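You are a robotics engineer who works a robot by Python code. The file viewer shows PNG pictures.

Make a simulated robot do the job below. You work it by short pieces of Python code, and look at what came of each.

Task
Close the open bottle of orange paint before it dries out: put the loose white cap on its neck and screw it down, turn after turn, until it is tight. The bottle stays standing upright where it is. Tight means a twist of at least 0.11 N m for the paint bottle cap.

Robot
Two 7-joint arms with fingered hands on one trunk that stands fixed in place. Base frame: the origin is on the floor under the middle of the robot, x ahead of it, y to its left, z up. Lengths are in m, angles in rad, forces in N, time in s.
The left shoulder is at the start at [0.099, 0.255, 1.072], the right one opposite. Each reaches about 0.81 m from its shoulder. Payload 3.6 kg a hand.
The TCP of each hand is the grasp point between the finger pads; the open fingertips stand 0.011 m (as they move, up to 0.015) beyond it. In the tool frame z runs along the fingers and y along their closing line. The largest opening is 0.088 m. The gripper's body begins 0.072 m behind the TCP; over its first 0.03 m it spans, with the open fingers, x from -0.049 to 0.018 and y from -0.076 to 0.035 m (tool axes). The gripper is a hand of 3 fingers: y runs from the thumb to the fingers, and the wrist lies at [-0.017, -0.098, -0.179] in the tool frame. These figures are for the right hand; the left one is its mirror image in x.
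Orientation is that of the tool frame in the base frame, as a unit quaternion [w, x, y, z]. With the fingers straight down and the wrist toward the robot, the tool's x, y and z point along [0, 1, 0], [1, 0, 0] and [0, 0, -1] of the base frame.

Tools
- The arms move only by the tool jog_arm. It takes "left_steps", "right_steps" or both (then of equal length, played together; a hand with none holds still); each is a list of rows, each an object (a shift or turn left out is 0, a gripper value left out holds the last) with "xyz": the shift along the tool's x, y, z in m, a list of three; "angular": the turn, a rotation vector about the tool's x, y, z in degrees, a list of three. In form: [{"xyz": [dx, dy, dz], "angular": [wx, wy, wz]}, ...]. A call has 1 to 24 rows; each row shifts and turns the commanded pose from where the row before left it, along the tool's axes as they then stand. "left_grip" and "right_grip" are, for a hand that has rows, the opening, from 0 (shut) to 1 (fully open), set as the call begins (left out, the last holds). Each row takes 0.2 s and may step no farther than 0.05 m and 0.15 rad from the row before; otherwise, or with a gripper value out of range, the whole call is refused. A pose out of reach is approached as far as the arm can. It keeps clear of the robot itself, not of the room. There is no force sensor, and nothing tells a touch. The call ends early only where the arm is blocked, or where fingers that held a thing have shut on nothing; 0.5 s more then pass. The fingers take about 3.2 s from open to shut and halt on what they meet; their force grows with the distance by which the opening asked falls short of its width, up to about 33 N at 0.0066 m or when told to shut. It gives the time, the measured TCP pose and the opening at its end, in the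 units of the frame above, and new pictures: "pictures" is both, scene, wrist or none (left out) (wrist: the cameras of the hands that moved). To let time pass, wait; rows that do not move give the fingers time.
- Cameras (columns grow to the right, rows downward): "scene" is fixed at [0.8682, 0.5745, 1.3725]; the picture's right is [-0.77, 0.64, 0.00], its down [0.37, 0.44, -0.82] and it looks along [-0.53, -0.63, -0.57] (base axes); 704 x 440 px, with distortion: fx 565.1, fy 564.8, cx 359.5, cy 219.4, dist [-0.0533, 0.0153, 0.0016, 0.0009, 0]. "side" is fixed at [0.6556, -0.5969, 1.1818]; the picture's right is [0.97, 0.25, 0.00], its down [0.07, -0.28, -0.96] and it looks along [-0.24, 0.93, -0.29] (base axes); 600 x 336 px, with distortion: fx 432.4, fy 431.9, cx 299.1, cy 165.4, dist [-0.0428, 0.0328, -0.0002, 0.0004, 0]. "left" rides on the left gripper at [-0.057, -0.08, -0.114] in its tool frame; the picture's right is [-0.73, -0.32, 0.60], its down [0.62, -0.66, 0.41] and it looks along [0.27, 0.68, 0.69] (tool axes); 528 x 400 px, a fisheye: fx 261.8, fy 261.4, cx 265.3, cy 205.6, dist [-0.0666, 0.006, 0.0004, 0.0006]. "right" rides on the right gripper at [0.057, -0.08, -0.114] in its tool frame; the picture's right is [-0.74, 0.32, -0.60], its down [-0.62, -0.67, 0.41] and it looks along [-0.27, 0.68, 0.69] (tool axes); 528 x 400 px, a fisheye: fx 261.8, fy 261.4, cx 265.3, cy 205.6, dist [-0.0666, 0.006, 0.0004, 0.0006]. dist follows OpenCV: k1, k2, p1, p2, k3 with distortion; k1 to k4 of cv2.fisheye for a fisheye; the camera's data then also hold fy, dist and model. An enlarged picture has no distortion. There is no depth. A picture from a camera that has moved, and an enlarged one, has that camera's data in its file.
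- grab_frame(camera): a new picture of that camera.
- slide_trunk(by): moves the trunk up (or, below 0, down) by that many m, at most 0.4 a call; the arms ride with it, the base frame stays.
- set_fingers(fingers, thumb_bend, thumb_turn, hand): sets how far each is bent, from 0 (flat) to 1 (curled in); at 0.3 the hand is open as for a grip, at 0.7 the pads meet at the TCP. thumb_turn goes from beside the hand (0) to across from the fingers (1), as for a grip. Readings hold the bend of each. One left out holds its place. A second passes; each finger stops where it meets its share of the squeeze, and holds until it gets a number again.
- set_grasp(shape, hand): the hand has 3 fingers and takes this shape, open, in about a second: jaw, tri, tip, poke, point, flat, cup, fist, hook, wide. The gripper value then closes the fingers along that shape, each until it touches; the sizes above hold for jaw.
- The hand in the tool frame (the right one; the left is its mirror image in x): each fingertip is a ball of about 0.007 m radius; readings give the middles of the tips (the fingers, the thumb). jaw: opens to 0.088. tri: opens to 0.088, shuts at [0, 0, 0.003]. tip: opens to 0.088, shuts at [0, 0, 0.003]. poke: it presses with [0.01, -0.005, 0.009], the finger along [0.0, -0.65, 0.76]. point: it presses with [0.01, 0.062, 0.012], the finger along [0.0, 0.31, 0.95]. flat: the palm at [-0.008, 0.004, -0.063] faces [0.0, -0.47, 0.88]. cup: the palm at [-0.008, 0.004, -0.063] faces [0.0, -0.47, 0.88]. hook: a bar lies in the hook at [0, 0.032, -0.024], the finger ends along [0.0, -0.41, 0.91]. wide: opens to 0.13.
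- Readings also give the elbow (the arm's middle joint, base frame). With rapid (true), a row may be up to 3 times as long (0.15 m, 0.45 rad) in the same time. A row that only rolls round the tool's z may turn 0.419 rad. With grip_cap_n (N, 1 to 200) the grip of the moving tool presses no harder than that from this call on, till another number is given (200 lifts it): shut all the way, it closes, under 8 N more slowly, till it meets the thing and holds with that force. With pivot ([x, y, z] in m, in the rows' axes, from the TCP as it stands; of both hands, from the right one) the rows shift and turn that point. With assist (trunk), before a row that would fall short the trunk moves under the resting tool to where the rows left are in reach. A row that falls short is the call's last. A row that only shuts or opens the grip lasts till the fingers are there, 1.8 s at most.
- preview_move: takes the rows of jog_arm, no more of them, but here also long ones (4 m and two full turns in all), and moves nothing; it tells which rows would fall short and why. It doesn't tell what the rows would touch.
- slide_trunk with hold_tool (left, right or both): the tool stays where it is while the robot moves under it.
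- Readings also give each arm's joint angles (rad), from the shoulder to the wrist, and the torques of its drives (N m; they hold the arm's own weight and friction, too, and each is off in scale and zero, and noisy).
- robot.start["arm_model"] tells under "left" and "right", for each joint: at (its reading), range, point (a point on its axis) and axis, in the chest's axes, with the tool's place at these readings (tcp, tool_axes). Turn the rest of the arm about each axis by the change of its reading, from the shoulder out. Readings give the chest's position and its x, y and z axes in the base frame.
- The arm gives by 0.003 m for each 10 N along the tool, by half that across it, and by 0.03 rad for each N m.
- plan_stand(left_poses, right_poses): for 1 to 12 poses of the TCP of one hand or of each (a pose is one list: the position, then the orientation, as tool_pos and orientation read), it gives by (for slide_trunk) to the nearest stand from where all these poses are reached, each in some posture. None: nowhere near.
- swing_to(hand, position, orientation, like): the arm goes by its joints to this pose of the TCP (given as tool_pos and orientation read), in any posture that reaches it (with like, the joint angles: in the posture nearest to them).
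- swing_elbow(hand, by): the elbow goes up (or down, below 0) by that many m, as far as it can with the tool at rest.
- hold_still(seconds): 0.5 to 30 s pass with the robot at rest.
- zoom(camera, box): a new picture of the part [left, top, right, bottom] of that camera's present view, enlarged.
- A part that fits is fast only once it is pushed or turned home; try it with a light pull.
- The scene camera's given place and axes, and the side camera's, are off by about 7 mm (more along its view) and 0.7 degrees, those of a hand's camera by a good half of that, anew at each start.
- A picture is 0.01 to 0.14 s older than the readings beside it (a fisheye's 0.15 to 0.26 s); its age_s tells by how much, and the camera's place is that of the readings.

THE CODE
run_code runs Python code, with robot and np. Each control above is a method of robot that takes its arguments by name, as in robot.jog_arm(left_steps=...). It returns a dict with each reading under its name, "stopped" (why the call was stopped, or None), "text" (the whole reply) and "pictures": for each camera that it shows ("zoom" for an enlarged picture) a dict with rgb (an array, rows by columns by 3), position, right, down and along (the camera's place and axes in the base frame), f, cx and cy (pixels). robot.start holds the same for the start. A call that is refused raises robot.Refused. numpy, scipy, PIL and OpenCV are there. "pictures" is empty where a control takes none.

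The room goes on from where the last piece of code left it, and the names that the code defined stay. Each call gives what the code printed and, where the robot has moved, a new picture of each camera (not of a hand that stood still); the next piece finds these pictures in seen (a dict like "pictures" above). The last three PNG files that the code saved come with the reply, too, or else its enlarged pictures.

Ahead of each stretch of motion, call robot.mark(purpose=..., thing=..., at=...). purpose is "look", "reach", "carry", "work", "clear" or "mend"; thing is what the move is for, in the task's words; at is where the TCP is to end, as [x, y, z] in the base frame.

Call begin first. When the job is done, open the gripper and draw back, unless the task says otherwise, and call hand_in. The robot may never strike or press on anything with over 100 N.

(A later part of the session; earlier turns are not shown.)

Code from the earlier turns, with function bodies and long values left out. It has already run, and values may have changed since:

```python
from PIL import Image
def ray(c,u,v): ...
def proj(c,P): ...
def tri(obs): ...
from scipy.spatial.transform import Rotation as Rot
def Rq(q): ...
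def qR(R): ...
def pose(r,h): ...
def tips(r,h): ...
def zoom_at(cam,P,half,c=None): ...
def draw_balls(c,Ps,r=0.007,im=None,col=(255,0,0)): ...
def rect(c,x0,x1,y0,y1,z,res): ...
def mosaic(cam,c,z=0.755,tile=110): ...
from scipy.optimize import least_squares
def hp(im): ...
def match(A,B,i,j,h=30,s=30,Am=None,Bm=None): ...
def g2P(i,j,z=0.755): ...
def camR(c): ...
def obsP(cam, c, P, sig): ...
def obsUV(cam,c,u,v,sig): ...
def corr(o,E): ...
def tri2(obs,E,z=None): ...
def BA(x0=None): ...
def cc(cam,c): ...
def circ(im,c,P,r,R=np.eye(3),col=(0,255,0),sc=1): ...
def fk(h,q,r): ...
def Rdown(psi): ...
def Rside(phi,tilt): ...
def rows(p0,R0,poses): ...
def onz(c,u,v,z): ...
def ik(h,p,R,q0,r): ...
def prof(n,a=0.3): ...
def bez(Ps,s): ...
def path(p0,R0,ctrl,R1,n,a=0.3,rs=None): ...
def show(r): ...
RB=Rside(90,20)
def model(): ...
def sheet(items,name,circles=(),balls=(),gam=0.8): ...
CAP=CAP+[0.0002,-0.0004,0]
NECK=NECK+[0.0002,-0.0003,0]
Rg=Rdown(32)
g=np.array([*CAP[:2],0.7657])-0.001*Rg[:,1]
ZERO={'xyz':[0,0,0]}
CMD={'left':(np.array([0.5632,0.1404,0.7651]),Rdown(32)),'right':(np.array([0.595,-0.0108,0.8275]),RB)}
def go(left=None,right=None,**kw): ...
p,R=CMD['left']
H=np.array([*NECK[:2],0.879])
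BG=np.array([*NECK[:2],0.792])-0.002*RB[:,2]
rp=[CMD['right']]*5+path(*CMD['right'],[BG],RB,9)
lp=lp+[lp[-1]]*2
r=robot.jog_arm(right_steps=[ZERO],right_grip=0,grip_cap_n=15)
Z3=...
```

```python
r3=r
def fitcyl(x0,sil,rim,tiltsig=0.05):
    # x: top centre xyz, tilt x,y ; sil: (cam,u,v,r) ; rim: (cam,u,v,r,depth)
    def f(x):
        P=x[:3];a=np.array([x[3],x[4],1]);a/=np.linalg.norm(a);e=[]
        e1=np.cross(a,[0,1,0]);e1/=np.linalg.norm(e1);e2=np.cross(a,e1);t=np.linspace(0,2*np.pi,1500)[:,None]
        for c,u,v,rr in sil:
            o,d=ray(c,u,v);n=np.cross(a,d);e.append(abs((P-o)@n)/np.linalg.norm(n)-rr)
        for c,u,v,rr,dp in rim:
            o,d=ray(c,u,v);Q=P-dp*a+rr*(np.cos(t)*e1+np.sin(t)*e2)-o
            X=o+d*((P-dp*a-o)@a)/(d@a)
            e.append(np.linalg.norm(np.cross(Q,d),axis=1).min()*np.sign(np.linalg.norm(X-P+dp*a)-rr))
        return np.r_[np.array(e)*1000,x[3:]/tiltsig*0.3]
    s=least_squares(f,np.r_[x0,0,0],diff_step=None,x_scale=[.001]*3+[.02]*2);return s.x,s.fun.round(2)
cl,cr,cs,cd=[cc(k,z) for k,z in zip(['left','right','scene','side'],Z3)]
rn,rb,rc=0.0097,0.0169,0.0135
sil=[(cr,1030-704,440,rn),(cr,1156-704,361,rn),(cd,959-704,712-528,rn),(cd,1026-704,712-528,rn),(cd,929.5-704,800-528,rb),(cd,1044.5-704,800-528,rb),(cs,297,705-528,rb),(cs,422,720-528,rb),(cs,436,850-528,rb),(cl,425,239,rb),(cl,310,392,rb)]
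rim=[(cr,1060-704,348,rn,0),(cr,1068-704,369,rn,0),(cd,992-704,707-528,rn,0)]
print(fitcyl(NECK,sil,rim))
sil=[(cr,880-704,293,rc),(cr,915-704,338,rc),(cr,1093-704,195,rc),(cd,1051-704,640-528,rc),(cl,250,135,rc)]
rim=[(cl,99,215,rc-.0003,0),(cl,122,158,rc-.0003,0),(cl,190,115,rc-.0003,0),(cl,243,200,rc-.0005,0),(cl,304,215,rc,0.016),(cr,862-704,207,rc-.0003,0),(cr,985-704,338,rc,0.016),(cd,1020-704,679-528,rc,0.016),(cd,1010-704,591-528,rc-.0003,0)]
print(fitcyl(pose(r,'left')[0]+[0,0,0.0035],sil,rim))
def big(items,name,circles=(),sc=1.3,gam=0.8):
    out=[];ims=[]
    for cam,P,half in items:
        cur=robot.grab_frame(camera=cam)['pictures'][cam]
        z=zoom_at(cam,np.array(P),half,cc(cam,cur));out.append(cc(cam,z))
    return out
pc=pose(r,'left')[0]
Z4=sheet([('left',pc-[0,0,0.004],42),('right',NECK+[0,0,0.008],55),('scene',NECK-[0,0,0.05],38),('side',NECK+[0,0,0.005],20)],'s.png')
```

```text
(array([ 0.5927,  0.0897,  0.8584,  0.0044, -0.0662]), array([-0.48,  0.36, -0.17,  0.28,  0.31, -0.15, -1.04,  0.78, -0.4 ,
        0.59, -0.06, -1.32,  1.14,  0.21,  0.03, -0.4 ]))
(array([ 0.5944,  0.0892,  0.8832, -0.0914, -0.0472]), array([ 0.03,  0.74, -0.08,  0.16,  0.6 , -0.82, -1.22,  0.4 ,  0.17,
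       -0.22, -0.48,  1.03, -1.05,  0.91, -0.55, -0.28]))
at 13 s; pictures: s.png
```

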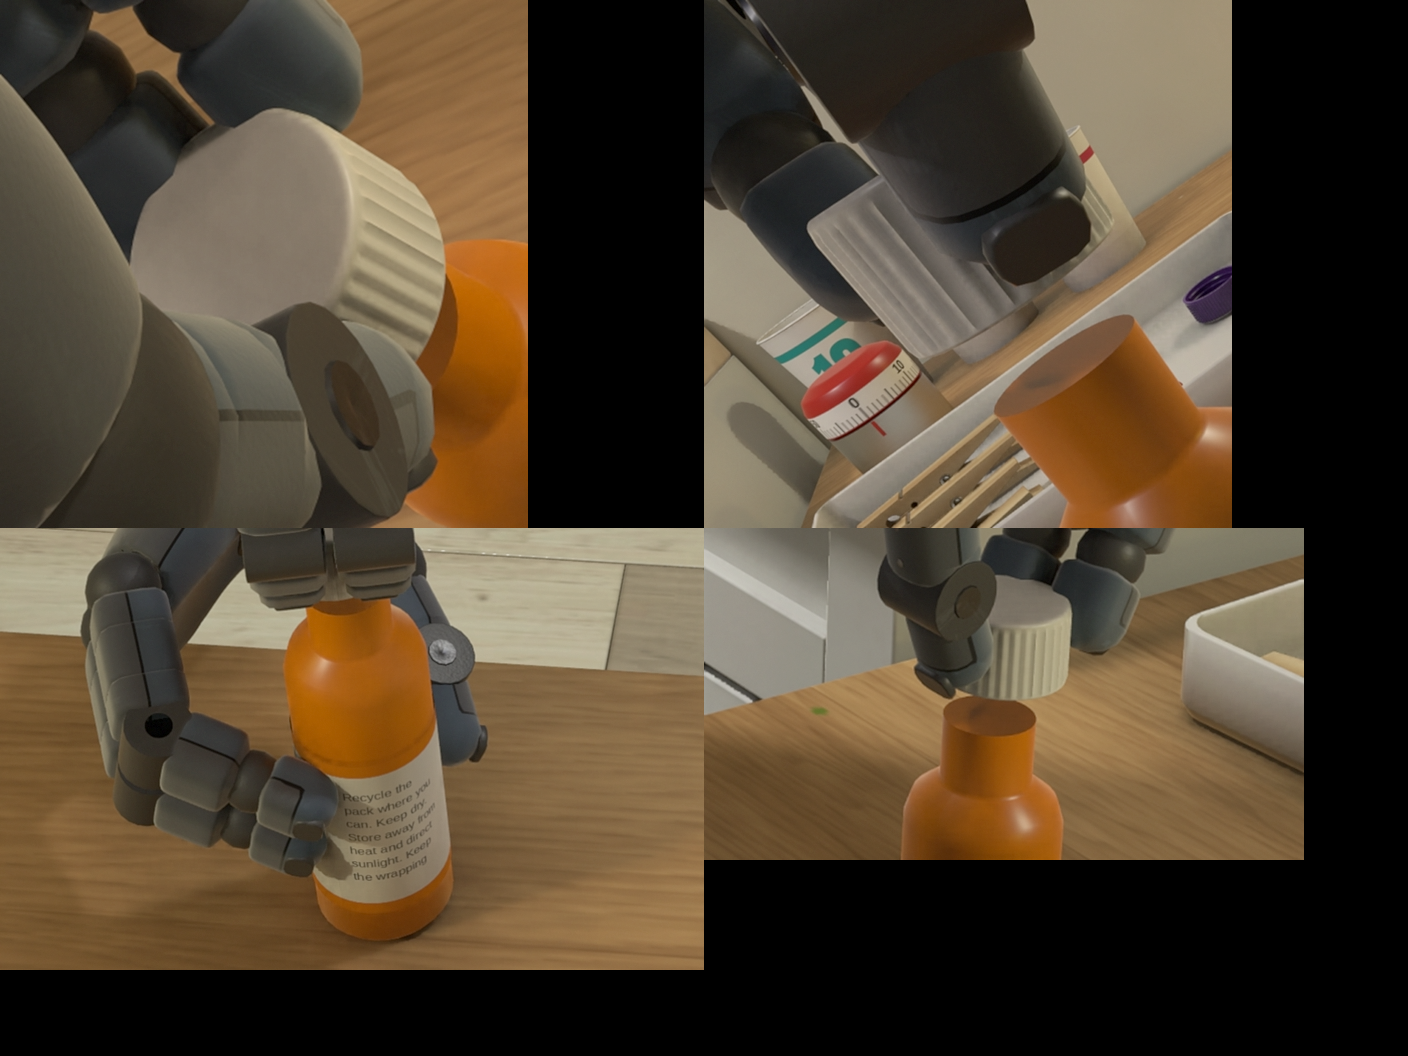

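```python
from scipy.ndimage import map_coordinates,gaussian_filter
def snap(c,u,v,w=4):
    im=gaussian_filter(c['rgb'].astype(float),(1,1,0));gy,gx=np.gradient(im,axis=(0,1))
    a=gx[int(v)-4:int(v)+5,int(u)-4:int(u)+5].ravel();b=gy[int(v)-4:int(v)+5,int(u)-4:int(u)+5].ravel()
    n=np.linalg.eigh([[a@a,a@b],[a@b,b@b]])[1][:,1];t=np.linspace(-w,w,81)
    g=sum(map_coordinates(gx[...,k]*n[0]+gy[...,k]*n[1],[v+t*n[1],u+t*n[0]],order=3)**2 for k in range(3));s=t[g.argmax()]
    return u+s*n[0],v+s*n[1]
OFF=[(0,0),(704,0),(0,528),(704,528)]
def joint(Zs,names,data,x0,pri):
    cs_=[cc(k,z) for k,z in zip(names,Zs)];D=[]
    for ob,U,V,rr,dp in data:
        i=(U>=704)+2*(V>=528);D.append((ob,i,*snap(cs_[i],U-OFF[i][0],V-OFF[i][1]),rr,dp))
    t=np.linspace(0,2*np.pi,3000)[:,None];no=len(x0)
    def f(x):
        e=[];off=x[5*no:].reshape(-1,2)
        for ob,i,u,v,rr,dp in D:
            P=x[5*ob:5*ob+3];a=np.r_[x[5*ob+3:5*ob+5],1];a/=np.linalg.norm(a);c=cs_[i]
            o,d=ray(c,u-off[i,0]*c['f'],v-off[i,1]*c['f'])
            if dp is None: n=np.cross(a,d);e.append(abs((P-o)@n)/np.linalg.norm(n)-rr)
            else:
                e1=np.cross(a,[0,1,0]);e1/=np.linalg.norm(e1);e2=np.cross(a,e1);Q=P-dp*a+rr*(np.cos(t)*e1+np.sin(t)*e2)-o;X=o+d*((P-dp*a-o)@a)/(d@a)
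                e.append(np.linalg.norm(np.cross(Q,d),axis=1).min()*np.sign(np.linalg.norm(X-P+dp*a)-rr))
        so=np.array([0.008 if k in('left','right') else 0.0002 for k in names])[:,None]
        return np.r_[np.array(e)/0.0002,(off/so).ravel(),pri(x)]
    xs0=np.r_[np.concatenate([np.r_[p,0,0] for p in x0]),np.zeros(2*len(Zs))]
    sc=np.r_[np.tile([.001]*3+[.02]*2,no),np.full(2*len(Zs),0.003)]
    def J(x): return np.stack([(f(x+0.1*sc[k]*np.eye(len(x))[k])-f(x-0.1*sc[k]*np.eye(len(x))[k]))/(0.2*sc[k]) for k in range(len(x))],1)
    s=least_squares(f,xs0,jac=J,x_scale=sc,loss='soft_l1',max_nfev=20)
    sd=np.sqrt(np.diag(np.linalg.inv(s.jac.T@s.jac)))
    print(s.x[:5*no].reshape(-1,5),'\nsd',sd[:5*no].reshape(-1,5),'\noff',s.x[5*no:],'\nres',s.fun.round(1));return s.x
rn,rb,rc=0.0097,0.0168,0.0135
data=[(0,1030,457,rn,None),(0,1055,487,rn,None),(0,1152,345,rn,None),(0,1185,393,rn,None),(0,1056,353,rn,0),(0,1072,379,rn,0),
(0,942,750,rn,None),(0,1034,750,rn,None),(0,988,737,rn,0),(0,902,845,rb,None),(0,1062,845,rb,None),
(0,286,690,rb,None),(0,434,700,rb,None),(0,442,790,rb,None),(0,449,850,rb,None),(0,315,888,rb,None),(0,350,615,rn,0),
(0,457,315,rn,0),(0,443,362,rn,0),
(1,895,329,rc,None),(1,850,280,rc,None),(1,825,252,rc,None),(1,1100,202,rc,None),(1,1069,660,rc,None),(1,1071,620,rc,None),(1,375,157,rc,None),
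(1,131,260,rc-.0002,0),(1,280,108,rc-.0002,0),(1,444,275,rc,0.016),(1,433,335,rc,0.016),(1,845,196,rc-.0002,0),(1,965,340,rc,0.016),(1,1040,695,rc,0.016),(1,1020,577,rc-.0002,0)]
x=joint(Z4,['left','right','scene','side'],data,[NECK+[-.003,-.002,0],pc+[0,0,0.0035]],lambda x:np.r_[(x[2]-0.8566)/0.0006,x[3:5]/0.05,x[8:10]/0.05])
print(pc)
```

```text
[[ 0.5927  0.0922  0.8568  0.0158 -0.0083]
 [ 0.5949  0.0927  0.8828  0.0054  0.0137]] 
sd [[0.0002 0.0003 0.0002 0.0057 0.0082]
 [0.0002 0.0004 0.0002 0.0154 0.0162]] 
off [ 0.0133  0.0041  0.0207  0.0022 -0.      0.     -0.     -0.0001] 
res [-0.  -0.3  0.1 -0.3  0.1  0.2 -1.  -1.4 -0.3  0.7  0.2  0.8  0.1  2.
  0.2  1.   0.   0.4 -0.2  0.1 -0.  -0.4 -0.1 -0.   0.3  0.2 -0.7 -0.4
 -0.5 -0.2  1.7  1.7 -0.2 -0.   1.7  0.5  2.6  0.3 -0.1  0.1 -0.1 -0.3
  0.3  0.3 -0.2  0.1  0.3]
[0.5953 0.0922 0.8799]
at 13 s; pictures: none, as the robot has not moved
```

```python
NK=x[:3].copy();capT=x[5:8]-pc
p,R=CMD['left'];d=np.array([-0.0023,-0.0004,0])
e=p+d+[0,0,-0.017]
robot.mark(purpose='carry',thing='white cap',at=e.tolist())
r=go(path(p,R,[p+d+[0,0,-0.002],p+d+[0,0,-0.005],e],R,6));show(r);print(CMD['left'][0])
def look(): return sheet([('left',pose(r,'left')[0]-[0,0,0.004],50),('right',NK-[0,0,0.004],55),('scene',NK-[0,0,0.045],42),('side',NK-[0,0,0.004],20)],'s.png')
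Z5=look()
```

```text
t 14.7 stopped None
left [0.593  0.0931 0.8682] y [0.5041 0.8637 0.0021] z [ 0.0077 -0.0021 -1.    ] w 0.0177 
  tips [[-0.0103, 0.0162, 0.0025], [0.0099, 0.0154, 0.0027], [0.0001, -0.0182, 0.0039]] 
  q [1.854, 0.169, -1.751, 1.445, 1.175, -1.847, 2.276] tau [8.5, -1.25, 3.58, -0.55, 0.35, 0.51, -0.09] elb [0.4126, 0.2775, 1.0908]
right [0.5955 0.0916 0.7941] y [1.     0.001  0.0059] z [ 0.001   0.9395 -0.3426] w 0.0248 
  tips [[0.0101, 0.018, 0.0035], [-0.0104, 0.0183, 0.0038], [0.0002, -0.0247, 0.003]] 
  q [0.721, 0.093, -0.735, 1.442, 0.757, -0.497, 0.991] tau [12.86, -0.99, 2.37, 6.76, 0.1, 0.66, 0.04] elb [0.2704, -0.2626, 0.8112]
[0.5931 0.0926 0.862 ]
at 15 s; pictures: scene, left, side, s.png
```

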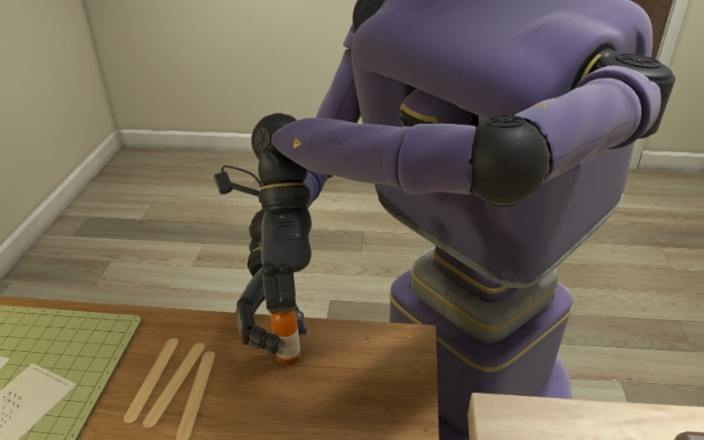

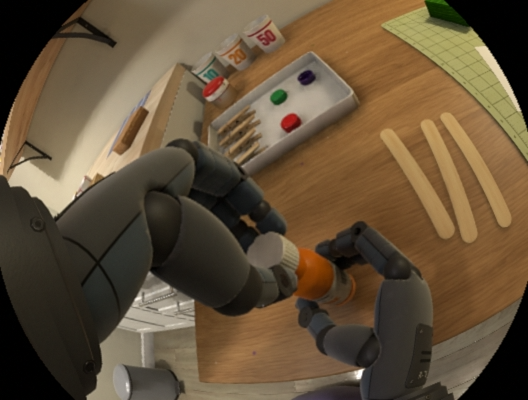

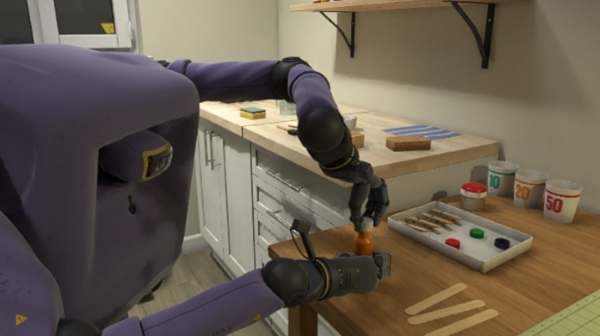

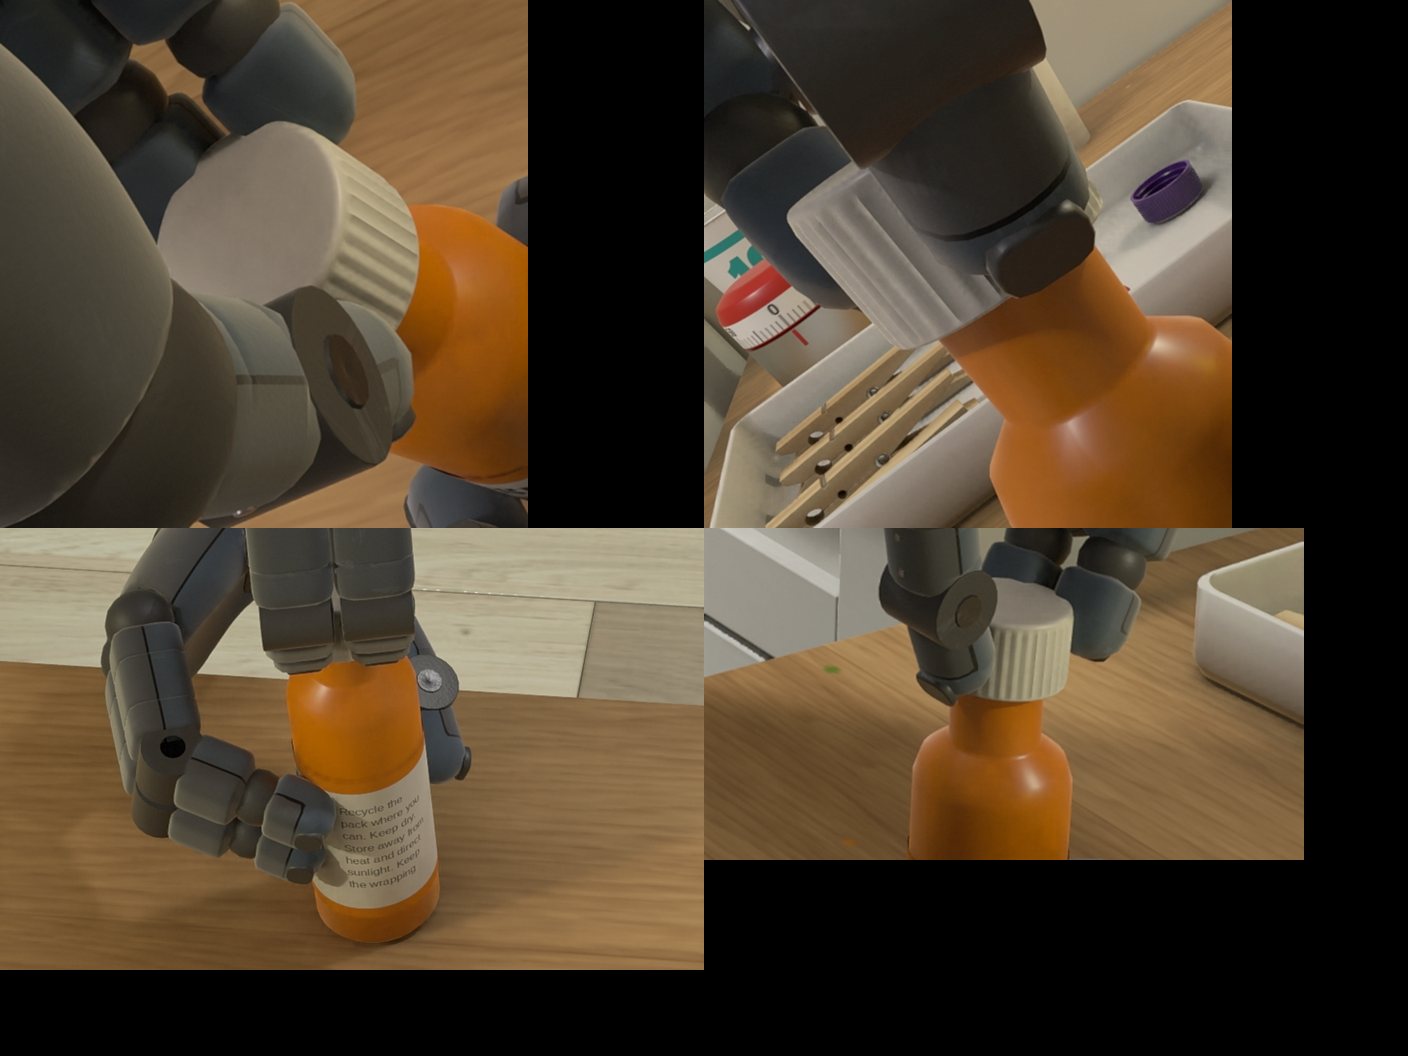

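```python
r5=r
data=[(0,960,365,rn,None),(0,990,401,rn,None),(0,1108,266,rn,None),(0,1132,299,rn,None),
(0,951,716,rn,None),(0,1042,716,rn,None),(0,911,820,rb,None),(0,1072,815,rb,None),
(0,288,705,rb,None),(0,421,710,rb,None),(0,429,790,rb,None),(0,435,850,rb,None),(0,315,892,rb,None),
(1,880,325,rc,None),(1,840,278,rc,None),(1,805,239,rc,None),(1,1093,185,rc,None),(1,1070,668,rc,None),(1,1073,625,rc,None),(1,362,165,rc,None),
(1,159,250,rc-.0002,0),(1,285,121,rc-.0002,0),(1,418,262,rc,0.016),(1,410,305,rc,0.016),(1,822,182,rc-.0002,0),(1,965,325,rc,0.016),(1,1035,701,rc,0.016),(1,1020,579,rc-.0002,0)]
pc=pose(r,'left')[0]
x5=joint(Z5,['left','right','scene','side'],data,[NK,pc+[0,0,0.0035]],lambda x:np.r_[(x[2]-0.8565)/0.0003,x[3:5]/0.05,x[8:10]/0.05])
def jac(h,r):
    q=np.array(r[h+'_joint angles']);p,R,_=fk(h,q,r);J=[]
    for i in range(7):
        a,b,_=fk(h,q+1e-5*np.eye(7)[i],r);J.append(np.r_[a-p,Rot.from_matrix(b@R.T).as_rotvec()]/1e-5)
    return np.array(J)
J=jac('left',r);dt=np.array(r['left_joint torques'])-np.array(r3['left_joint torques'])
w=1/np.array([.4,.4,.2,.2,.07,.07,.04])
print(np.linalg.lstsq(J[:,:3]*w[:,None],dt*w,rcond=None))
z=robot.zoom(camera='right',box=[213,133,249,169])['pictures']['zoom'];Image.fromarray((255*(z['rgb']/255.)**0.6).astype(np.uint8)).save('p.png')
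```

```text
[[ 0.592   0.0909  0.8565  0.0156 -0.0307]
 [ 0.5928  0.0923  0.8727 -0.0127  0.0158]] 
sd [[0.0003 0.0007 0.0003 0.0091 0.018 ]
 [0.0003 0.0006 0.0003 0.019  0.014 ]] 
off [ 0.0155  0.0011  0.0155  0.0108  0.     -0.      0.     -0.0001] 
res [ 0.5  0.2  0.3  0.3 -0.7 -1.4  0.2  0.7  0.4  0.4 -0.  -1.4 -1.5 -1.5
  0.7  0.1  0.  -1.4  1.5 -0.8 -0.9  0.7 -0.3 -0.1  0.5  1.  -0.6 -0.
  1.9  0.1  1.9  1.3  0.  -0.   0.1 -0.3  0.   0.3 -0.6 -0.3  0.3]
(array([  1.6734,  -0.4103, -10.8603]), array([4.9862]), np.int32(3), array([3.5054, 3.2397, 1.7435]))
at 15 s; pictures: p.png
```

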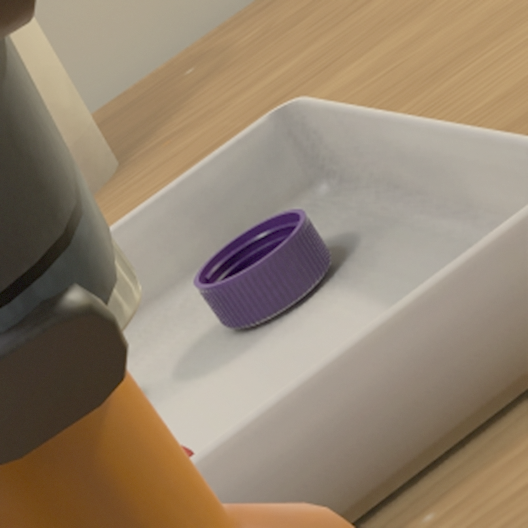

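```python
p,R=CMD['left'];e=np.array([p[0]-0.0010,p[1]-0.0010,0.8672])
robot.mark(purpose='carry',thing='white cap',at=e.tolist())
r=go(path(p,R,[p+[0,0,0.005],e],R,3));show(r);print(CMD['left'][0])
Z6=look()
```

```text
t 15.4 stopped None
left [0.5943 0.0924 0.8706] y [0.5041 0.8637 0.0016] z [ 0.0058 -0.0016 -1.    ] w 0.0176 
  tips [[-0.0103, 0.0162, 0.0025], [0.0099, 0.0154, 0.0027], [0.0001, -0.0182, 0.0039]] 
  q [1.855, 0.169, -1.747, 1.445, 1.178, -1.85, 2.272] tau [12.12, -0.54, 5.48, -0.1, -0.13, -0.12, 0.03] elb [0.4122, 0.278, 1.094]
right [0.5957 0.0917 0.794 ] y [1.     0.0019 0.0047] z [-0.0001  0.9391 -0.3437] w 0.0248 
  tips [[0.0101, 0.018, 0.0035], [-0.0095, 0.0178, 0.0034], [0.0002, -0.0247, 0.003]] 
  q [0.721, 0.093, -0.733, 1.445, 0.756, -0.501, 0.993] tau [11.73, -1.06, 2.68, 6.75, -0.12, 0.55, 0.1] elb [0.2704, -0.2626, 0.8112]
[0.5921 0.0916 0.8672]
at 15 s; pictures: scene, side, s.png
```

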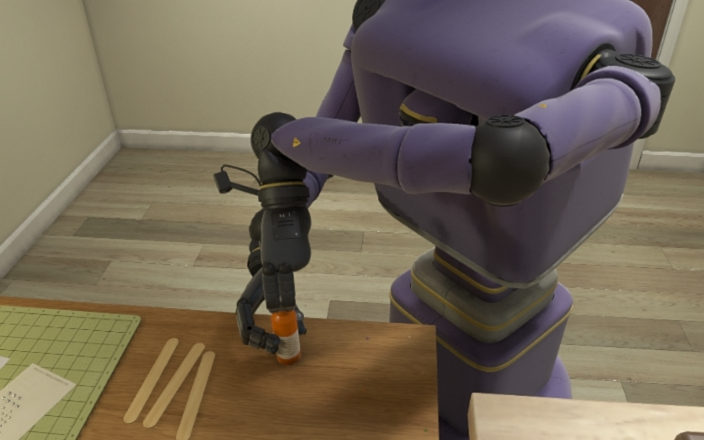

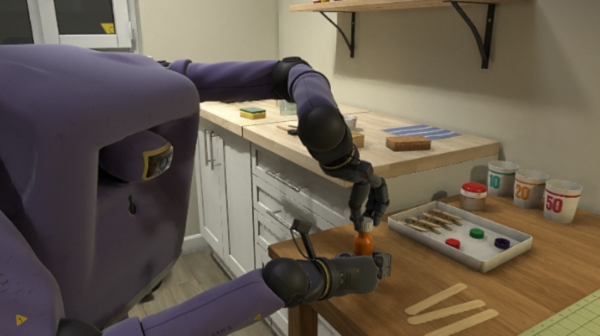

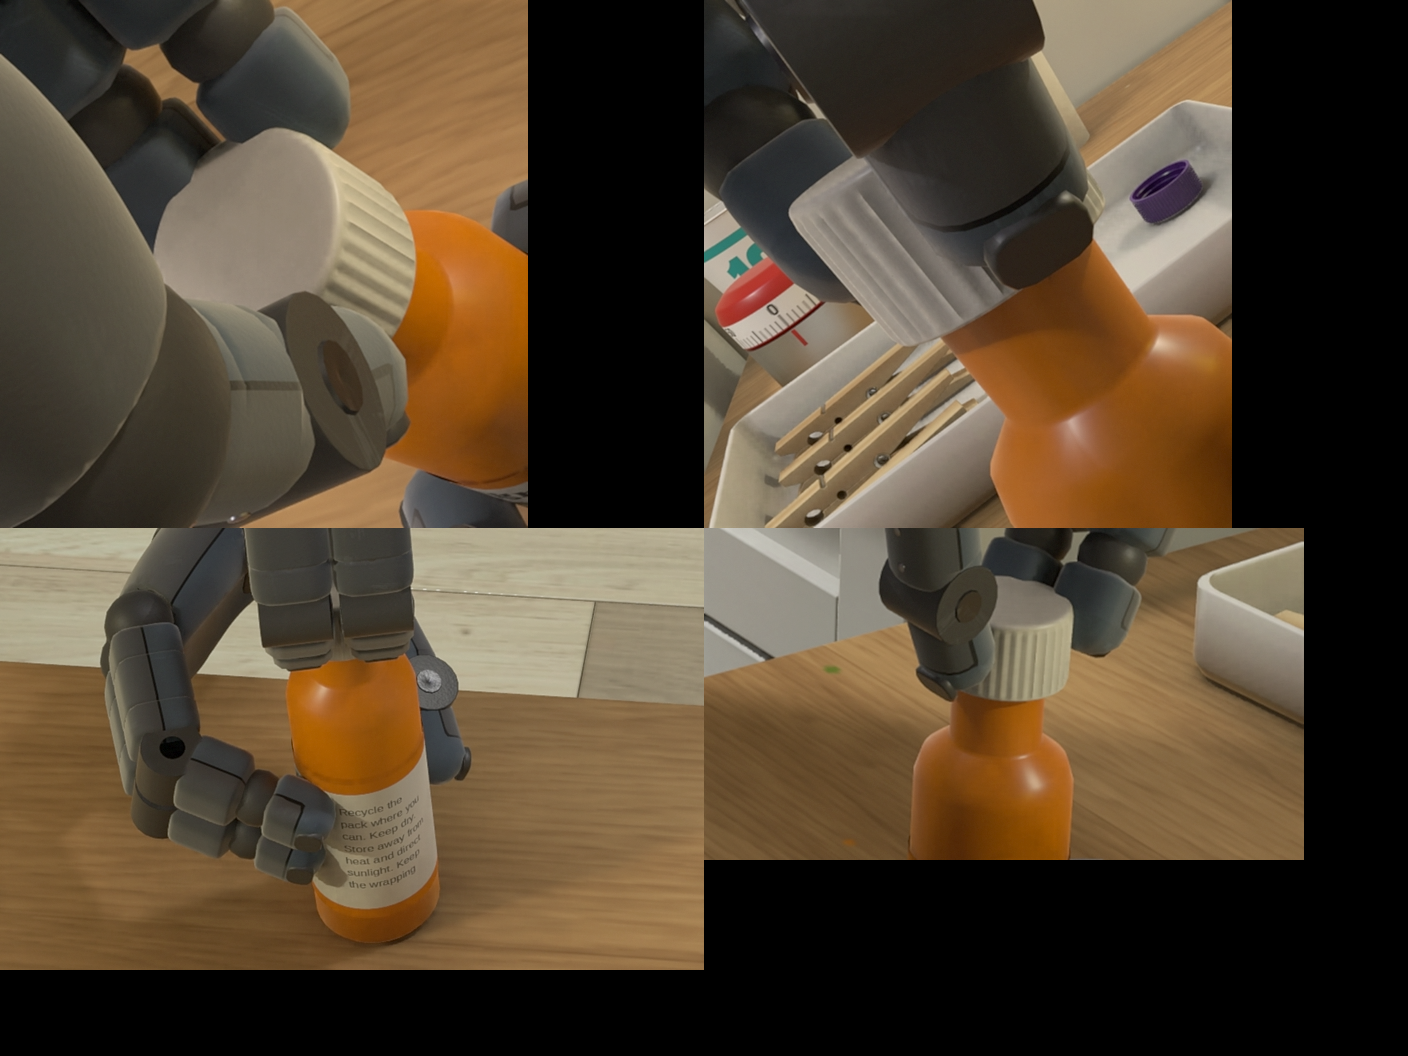

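```python
r6=r
p,R=CMD['left'];e=p+[-0.0003,-0.0003,0.0027]
robot.mark(purpose='mend',thing='white cap',at=e.tolist())
r=go(path(p,R,[e],R,2)+[(e,R)]);show(r);print(CMD['left'][0])
for k in(r3,r5,r6,r): print(fk('left',k['left_joint angles'],r3)[0],pose(k,'left')[0],k['chest position'])
Z7=look()
```

```text
t 16.1 stopped None
left [0.5919 0.0904 0.8704] y [0.5041 0.8637 0.001 ] z [ 0.0039 -0.001  -1.    ] w 0.0174 
  tips [[-0.0103, 0.0162, 0.0025], [0.0099, 0.0154, 0.0027], [0.0001, -0.0182, 0.0039]] 
  q [1.857, 0.168, -1.744, 1.45, 1.18, -1.857, 2.276] tau [13.74, -0.06, 6.14, -0.4, -0.26, -0.33, 0.04] elb [0.4111, 0.2764, 1.0915]
right [0.5958 0.0917 0.7941] y [1.     0.0019 0.0047] z [-0.0001  0.9391 -0.3437] w 0.0247 
  tips [[0.0101, 0.018, 0.0035], [-0.0095, 0.0178, 0.0034], [0.0002, -0.0247, 0.003]] 
  q [0.721, 0.093, -0.733, 1.447, 0.754, -0.501, 0.993] tau [12.26, -0.89, 2.36, 6.46, 0.03, 0.7, 0.02] elb [0.2704, -0.2626, 0.8112]
[0.5918 0.0913 0.8699]
[0.5914 0.0923 0.8833] [0.5953 0.0922 0.8799] [0.083, 0.0, 1.0762]
[0.5899 0.092  0.8716] [0.593  0.0931 0.8682] [0.0828, -0.0007, 1.0754]
[0.5893 0.0914 0.8729] [0.5943 0.0924 0.8706] [0.0843, 0.0003, 1.0758]
[0.5877 0.0906 0.8746] [0.5919 0.0904 0.8704] [0.0845, 0.0002, 1.0759]
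at 16 s; pictures: scene, side, s.png
```

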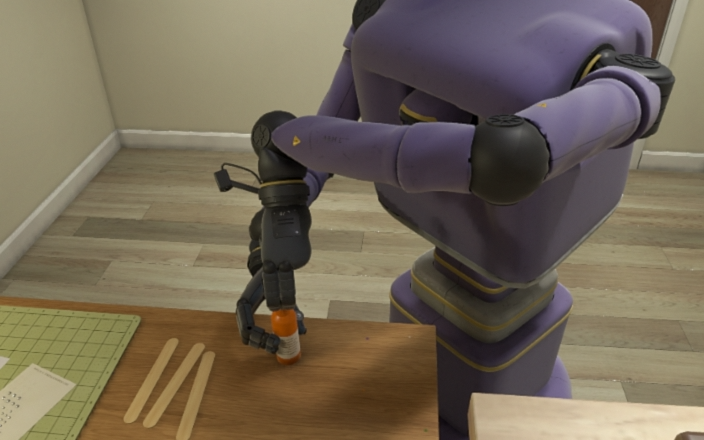

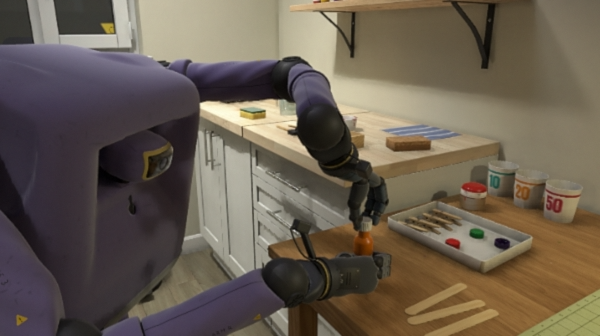

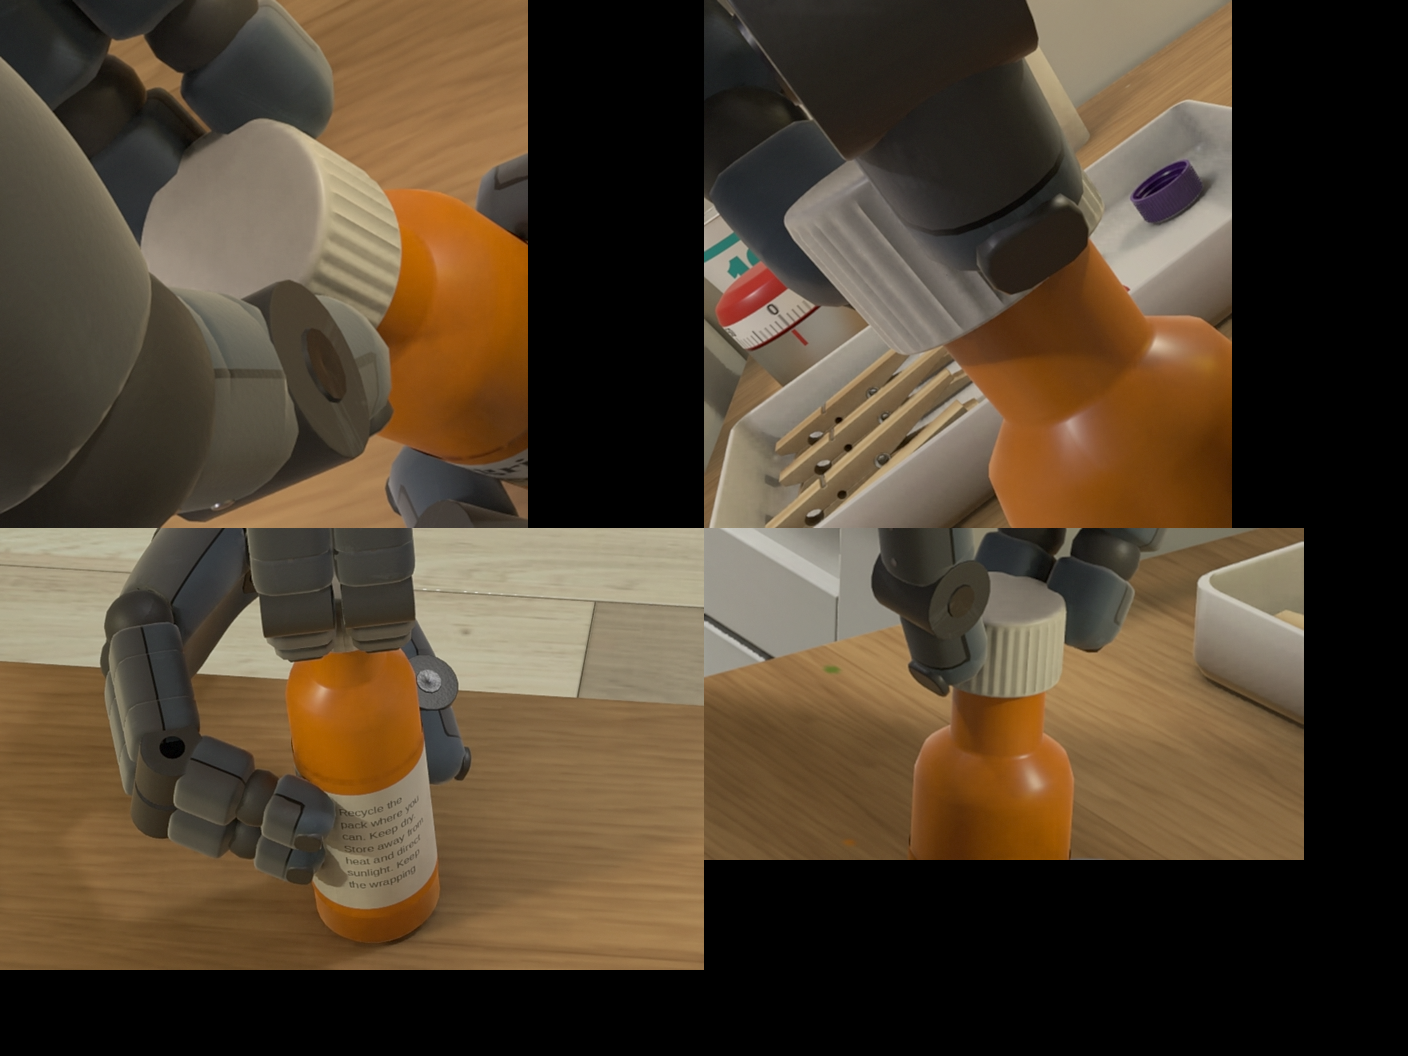

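```python
r7=r
TAU0=(np.array(r3['left_joint torques'])+np.array(r7['left_joint torques']))/2
def force(r,t0=None):
    J=jac('left',r);dt=np.array(r['left_joint torques'])-(TAU0 if t0 is None else t0)
    return np.linalg.lstsq(J[:,:3]*w[:,None],dt*w,rcond=None)[0]
p,R=CMD['left'];e=p+[0.0001,0,-0.005]
robot.mark(purpose='carry',thing='white cap',at=e.tolist())
r=go(path(p,R,[e],R,3));show(r);print(CMD['left'][0],force(r))
Z8=look()
```

```text
t 17.1 stopped None
left [0.5936 0.0923 0.8653] y [0.5041 0.8637 0.001 ] z [ 0.0039 -0.001  -1.    ] w 0.0174 
  tips [[-0.0103, 0.0162, 0.0025], [0.0099, 0.0154, 0.0027], [0.0001, -0.0182, 0.0039]] 
  q [1.848, 0.168, -1.749, 1.447, 1.173, -1.85, 2.279] tau [13.22, -1.11, 5.9, -0.26, -0.3, -0.24, 0.04] elb [0.4106, 0.278, 1.088]
right [0.5957 0.0917 0.7941] y [1.     0.0019 0.0047] z [-0.0001  0.9391 -0.3437] w 0.0247 
  tips [[0.0101, 0.018, 0.0035], [-0.0095, 0.0178, 0.0034], [0.0002, -0.0247, 0.003]] 
  q [0.721, 0.093, -0.733, 1.445, 0.756, -0.501, 0.993] tau [11.96, -0.6, 2.44, 6.89, -0.04, 0.68, 0.06] elb [0.2704, -0.2626, 0.8112]
[0.5919 0.0913 0.8649] [ 0.1919 -0.2232 -0.598 ]
at 17 s; pictures: scene, left, side, s.png
```

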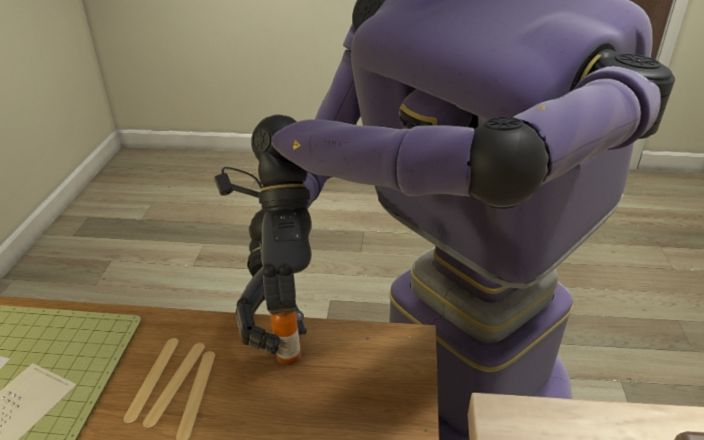

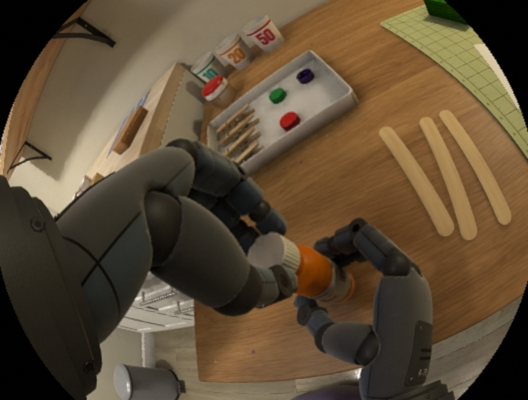

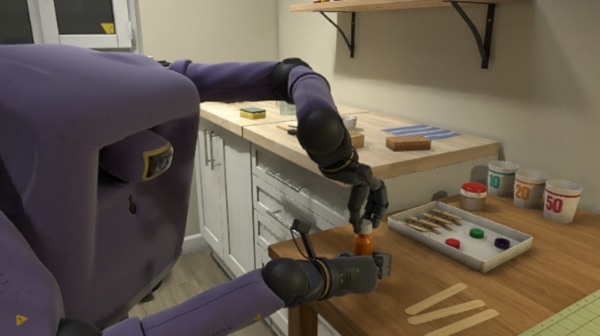

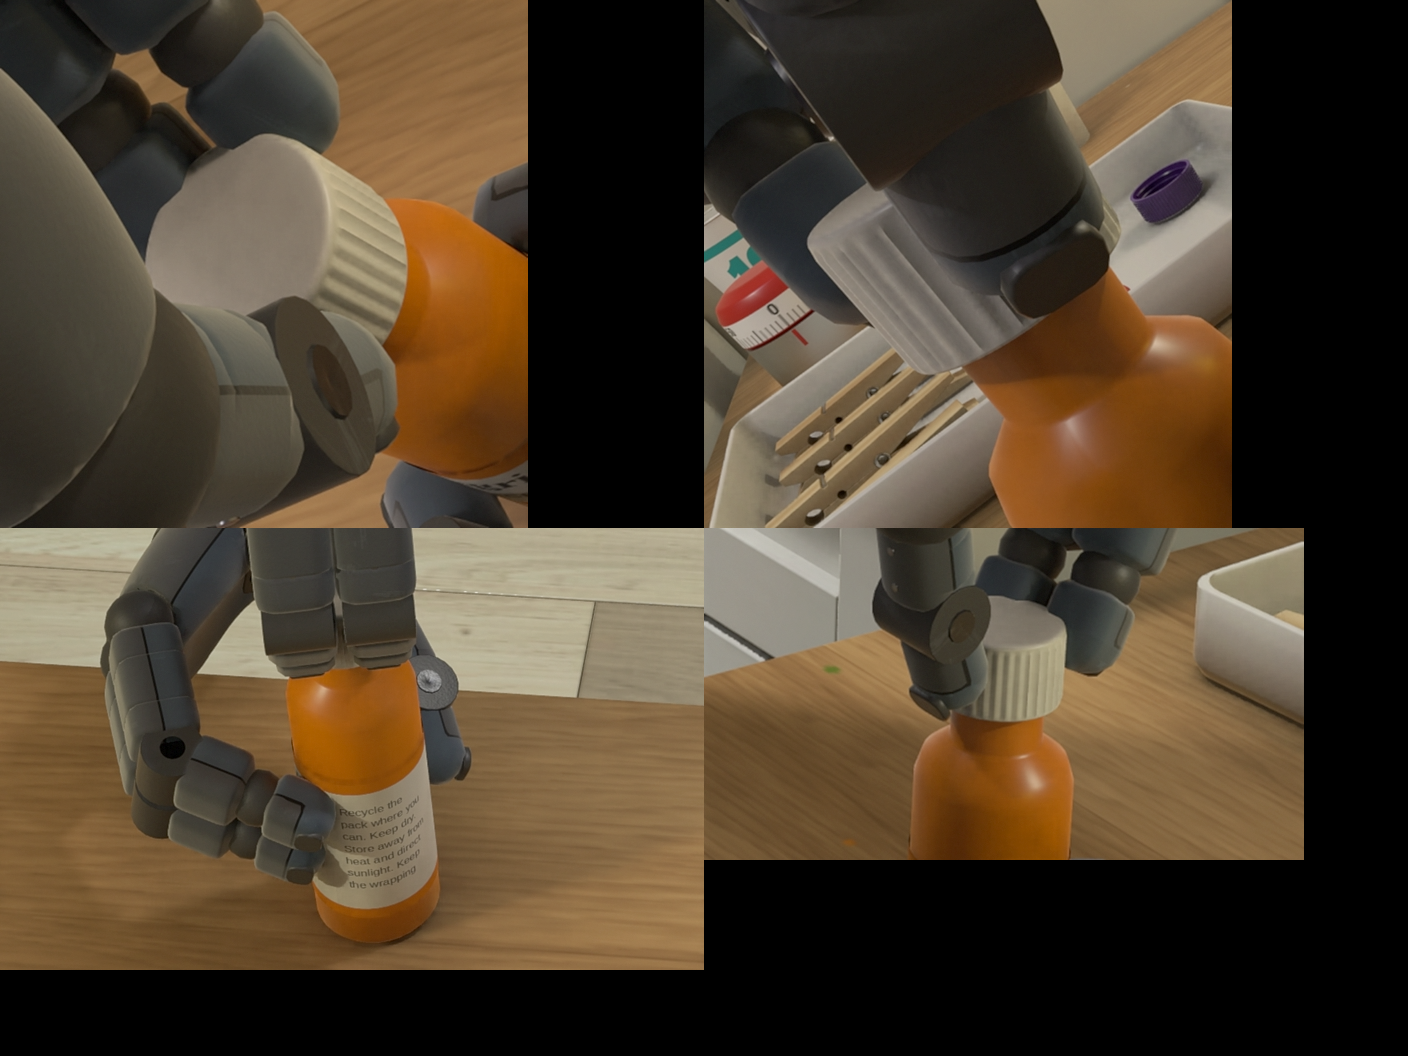

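```python
r8=r
TAU0=sum(np.array(k['left_joint torques']) for k in(r3,r7,r8))/3
robot.mark(purpose='carry',thing='white cap',at=(CMD['left'][0]-[0,0,0.007]).tolist())
for dz in(0.0045,0.003):
    p,R=CMD['left'];e=p+[0,0,-dz]
    r=go(path(p,R,[e],R,2),nopv=True);f=force(r);print(e,pose(r,'left')[0],f)
    if f[2]<-2.5 or r['stopped']: break
show(r)
Z9=look()
```

```text
[0.5919 0.0913 0.8604] [0.5935 0.0902 0.8613] [ 0.6806 -0.0227 -0.4322]
[0.5919 0.0913 0.8574] [0.5933 0.0916 0.8584] [ 0.5569 -0.5962 -2.8478]
t 18.9 stopped None
left [0.5933 0.0916 0.8584] y [0.504  0.8637 0.0035] z [ 0.0063  0.0004 -1.    ] w 0.0176 
  tips [[-0.0103, 0.0162, 0.0025], [0.0099, 0.0154, 0.0027], [0.0001, -0.0182, 0.0039]] 
  q [1.836, 0.166, -1.754, 1.443, 1.162, -1.843, 2.283] tau [11.79, -1.23, 5.49, -0.07, -0.18, -0.01, 0.04] elb [0.4115, 0.2813, 1.0845]
right [0.5958 0.0916 0.794 ] y [1.     0.0019 0.0047] z [-0.0001  0.9391 -0.3437] w 0.0247 
  tips [[0.0101, 0.018, 0.0035], [-0.0105, 0.018, 0.0039], [0.0002, -0.0247, 0.003]] 
  q [0.721, 0.093, -0.733, 1.445, 0.756, -0.501, 0.993] tau [12.44, -1.16, 2.4, 6.65, 0.01, 0.65, 0.03] elb [0.2704, -0.2626, 0.8112]
at 19 s; pictures: scene, left, side, s.png
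```

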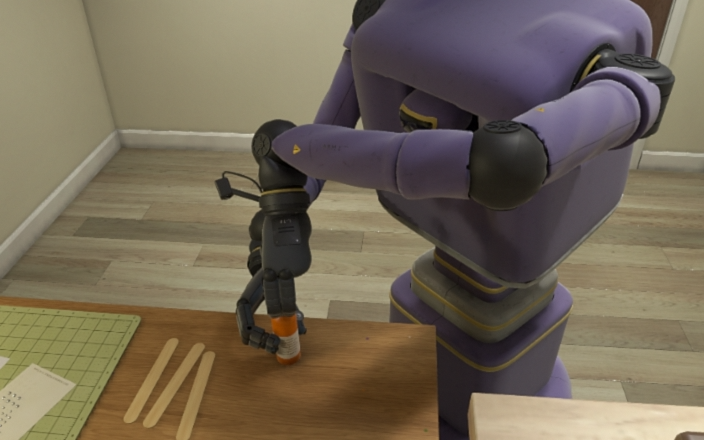

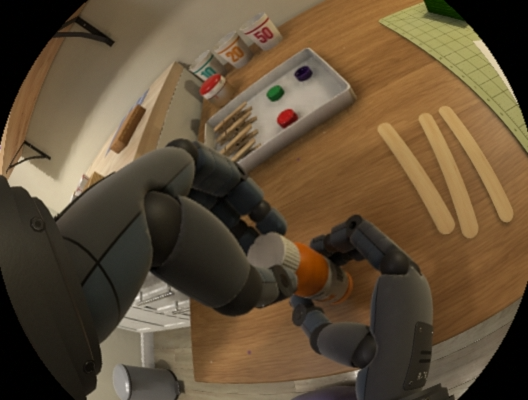

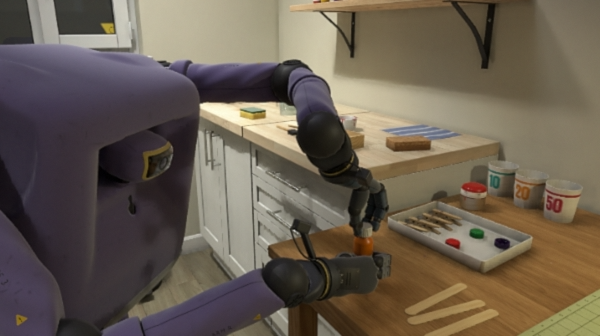

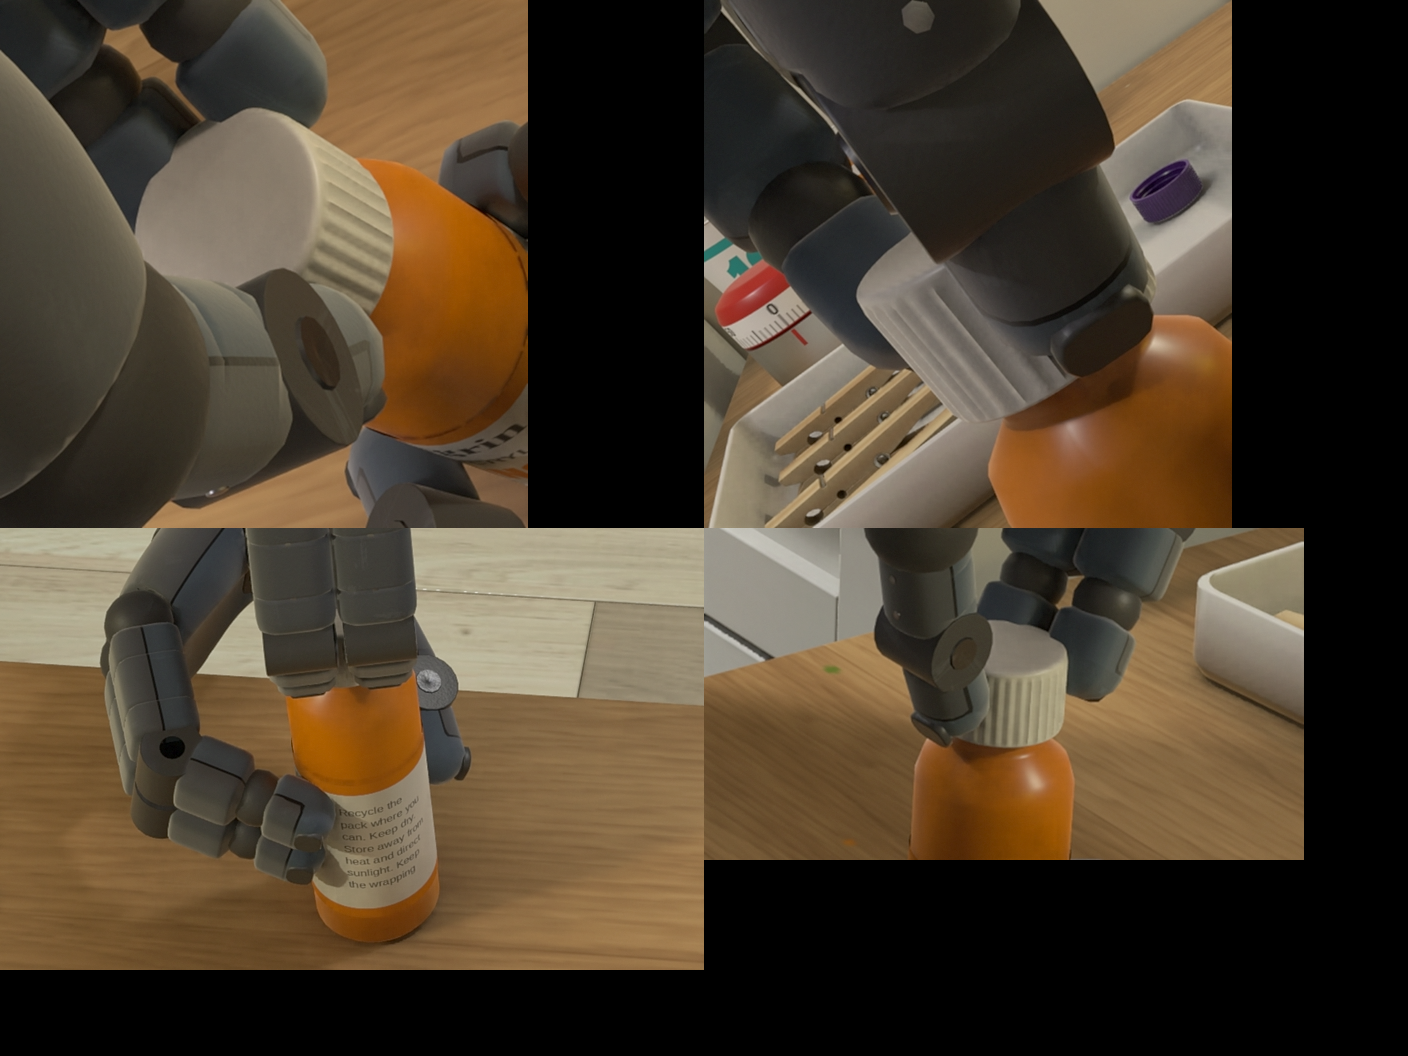

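```python
r9=r
def twist(a0,a1,dz,n,a=0.11):
    p,_=CMD['left'];return [(p+[0,0,dz*s],Rdown(a0+(a1-a0)*s)) for s in prof(n,a)]
def wrench(h,r,r0):
    J=jac(h,r);dt=np.array(r[h+'_joint torques'])-np.array(r0[h+'_joint torques'])
    return np.linalg.lstsq(J*w[:,None],dt*w,rcond=None)[0]
robot.mark(purpose='work',thing='white cap',at=(CMD['left'][0]-[0,0,0.0013]).tolist())
r=go(twist(60,-120,-0.0013,24));show(r);print(CMD['left'][0],wrench('right',r,r8))
Z10=look()
```

```text
t 24.2 stopped None
left [0.5911 0.0905 0.8571] y [-0.5041 -0.8637 -0.001 ] z [ 0.0039 -0.001  -1.    ] w 0.018 
  tips [[-0.0107, 0.0143, 0.0033], [0.0099, 0.0146, 0.0037], [-0.0015, -0.0194, 0.0024]] 
  q [1.7, 0.297, -1.527, 0.948, 2.14, -1.471, -1.494] tau [13.38, -0.82, 5.15, 0.73, 0.51, 0.27, -0.06] elb [0.4074, 0.3186, 1.0509]
right [0.5958 0.0913 0.7942] y [1.     0.0019 0.0047] z [-0.0001  0.9391 -0.3437] w 0.0236 
  tips [[0.0103, 0.0179, 0.0039], [-0.0105, 0.018, 0.0039], [0.0002, -0.0247, 0.003]] 
  q [0.719, 0.094, -0.731, 1.449, 0.752, -0.504, 0.997] tau [11.57, -1.11, 2.04, 6.33, -0.14, 0.21, -0.03] elb [0.2705, -0.2653, 0.8096]
[0.5919 0.0913 0.8561] [ 1.7198  1.8563 -0.6761 -0.3532  0.2533  0.235 ]
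at 24 s; pictures: scene, left, side, s.png
```

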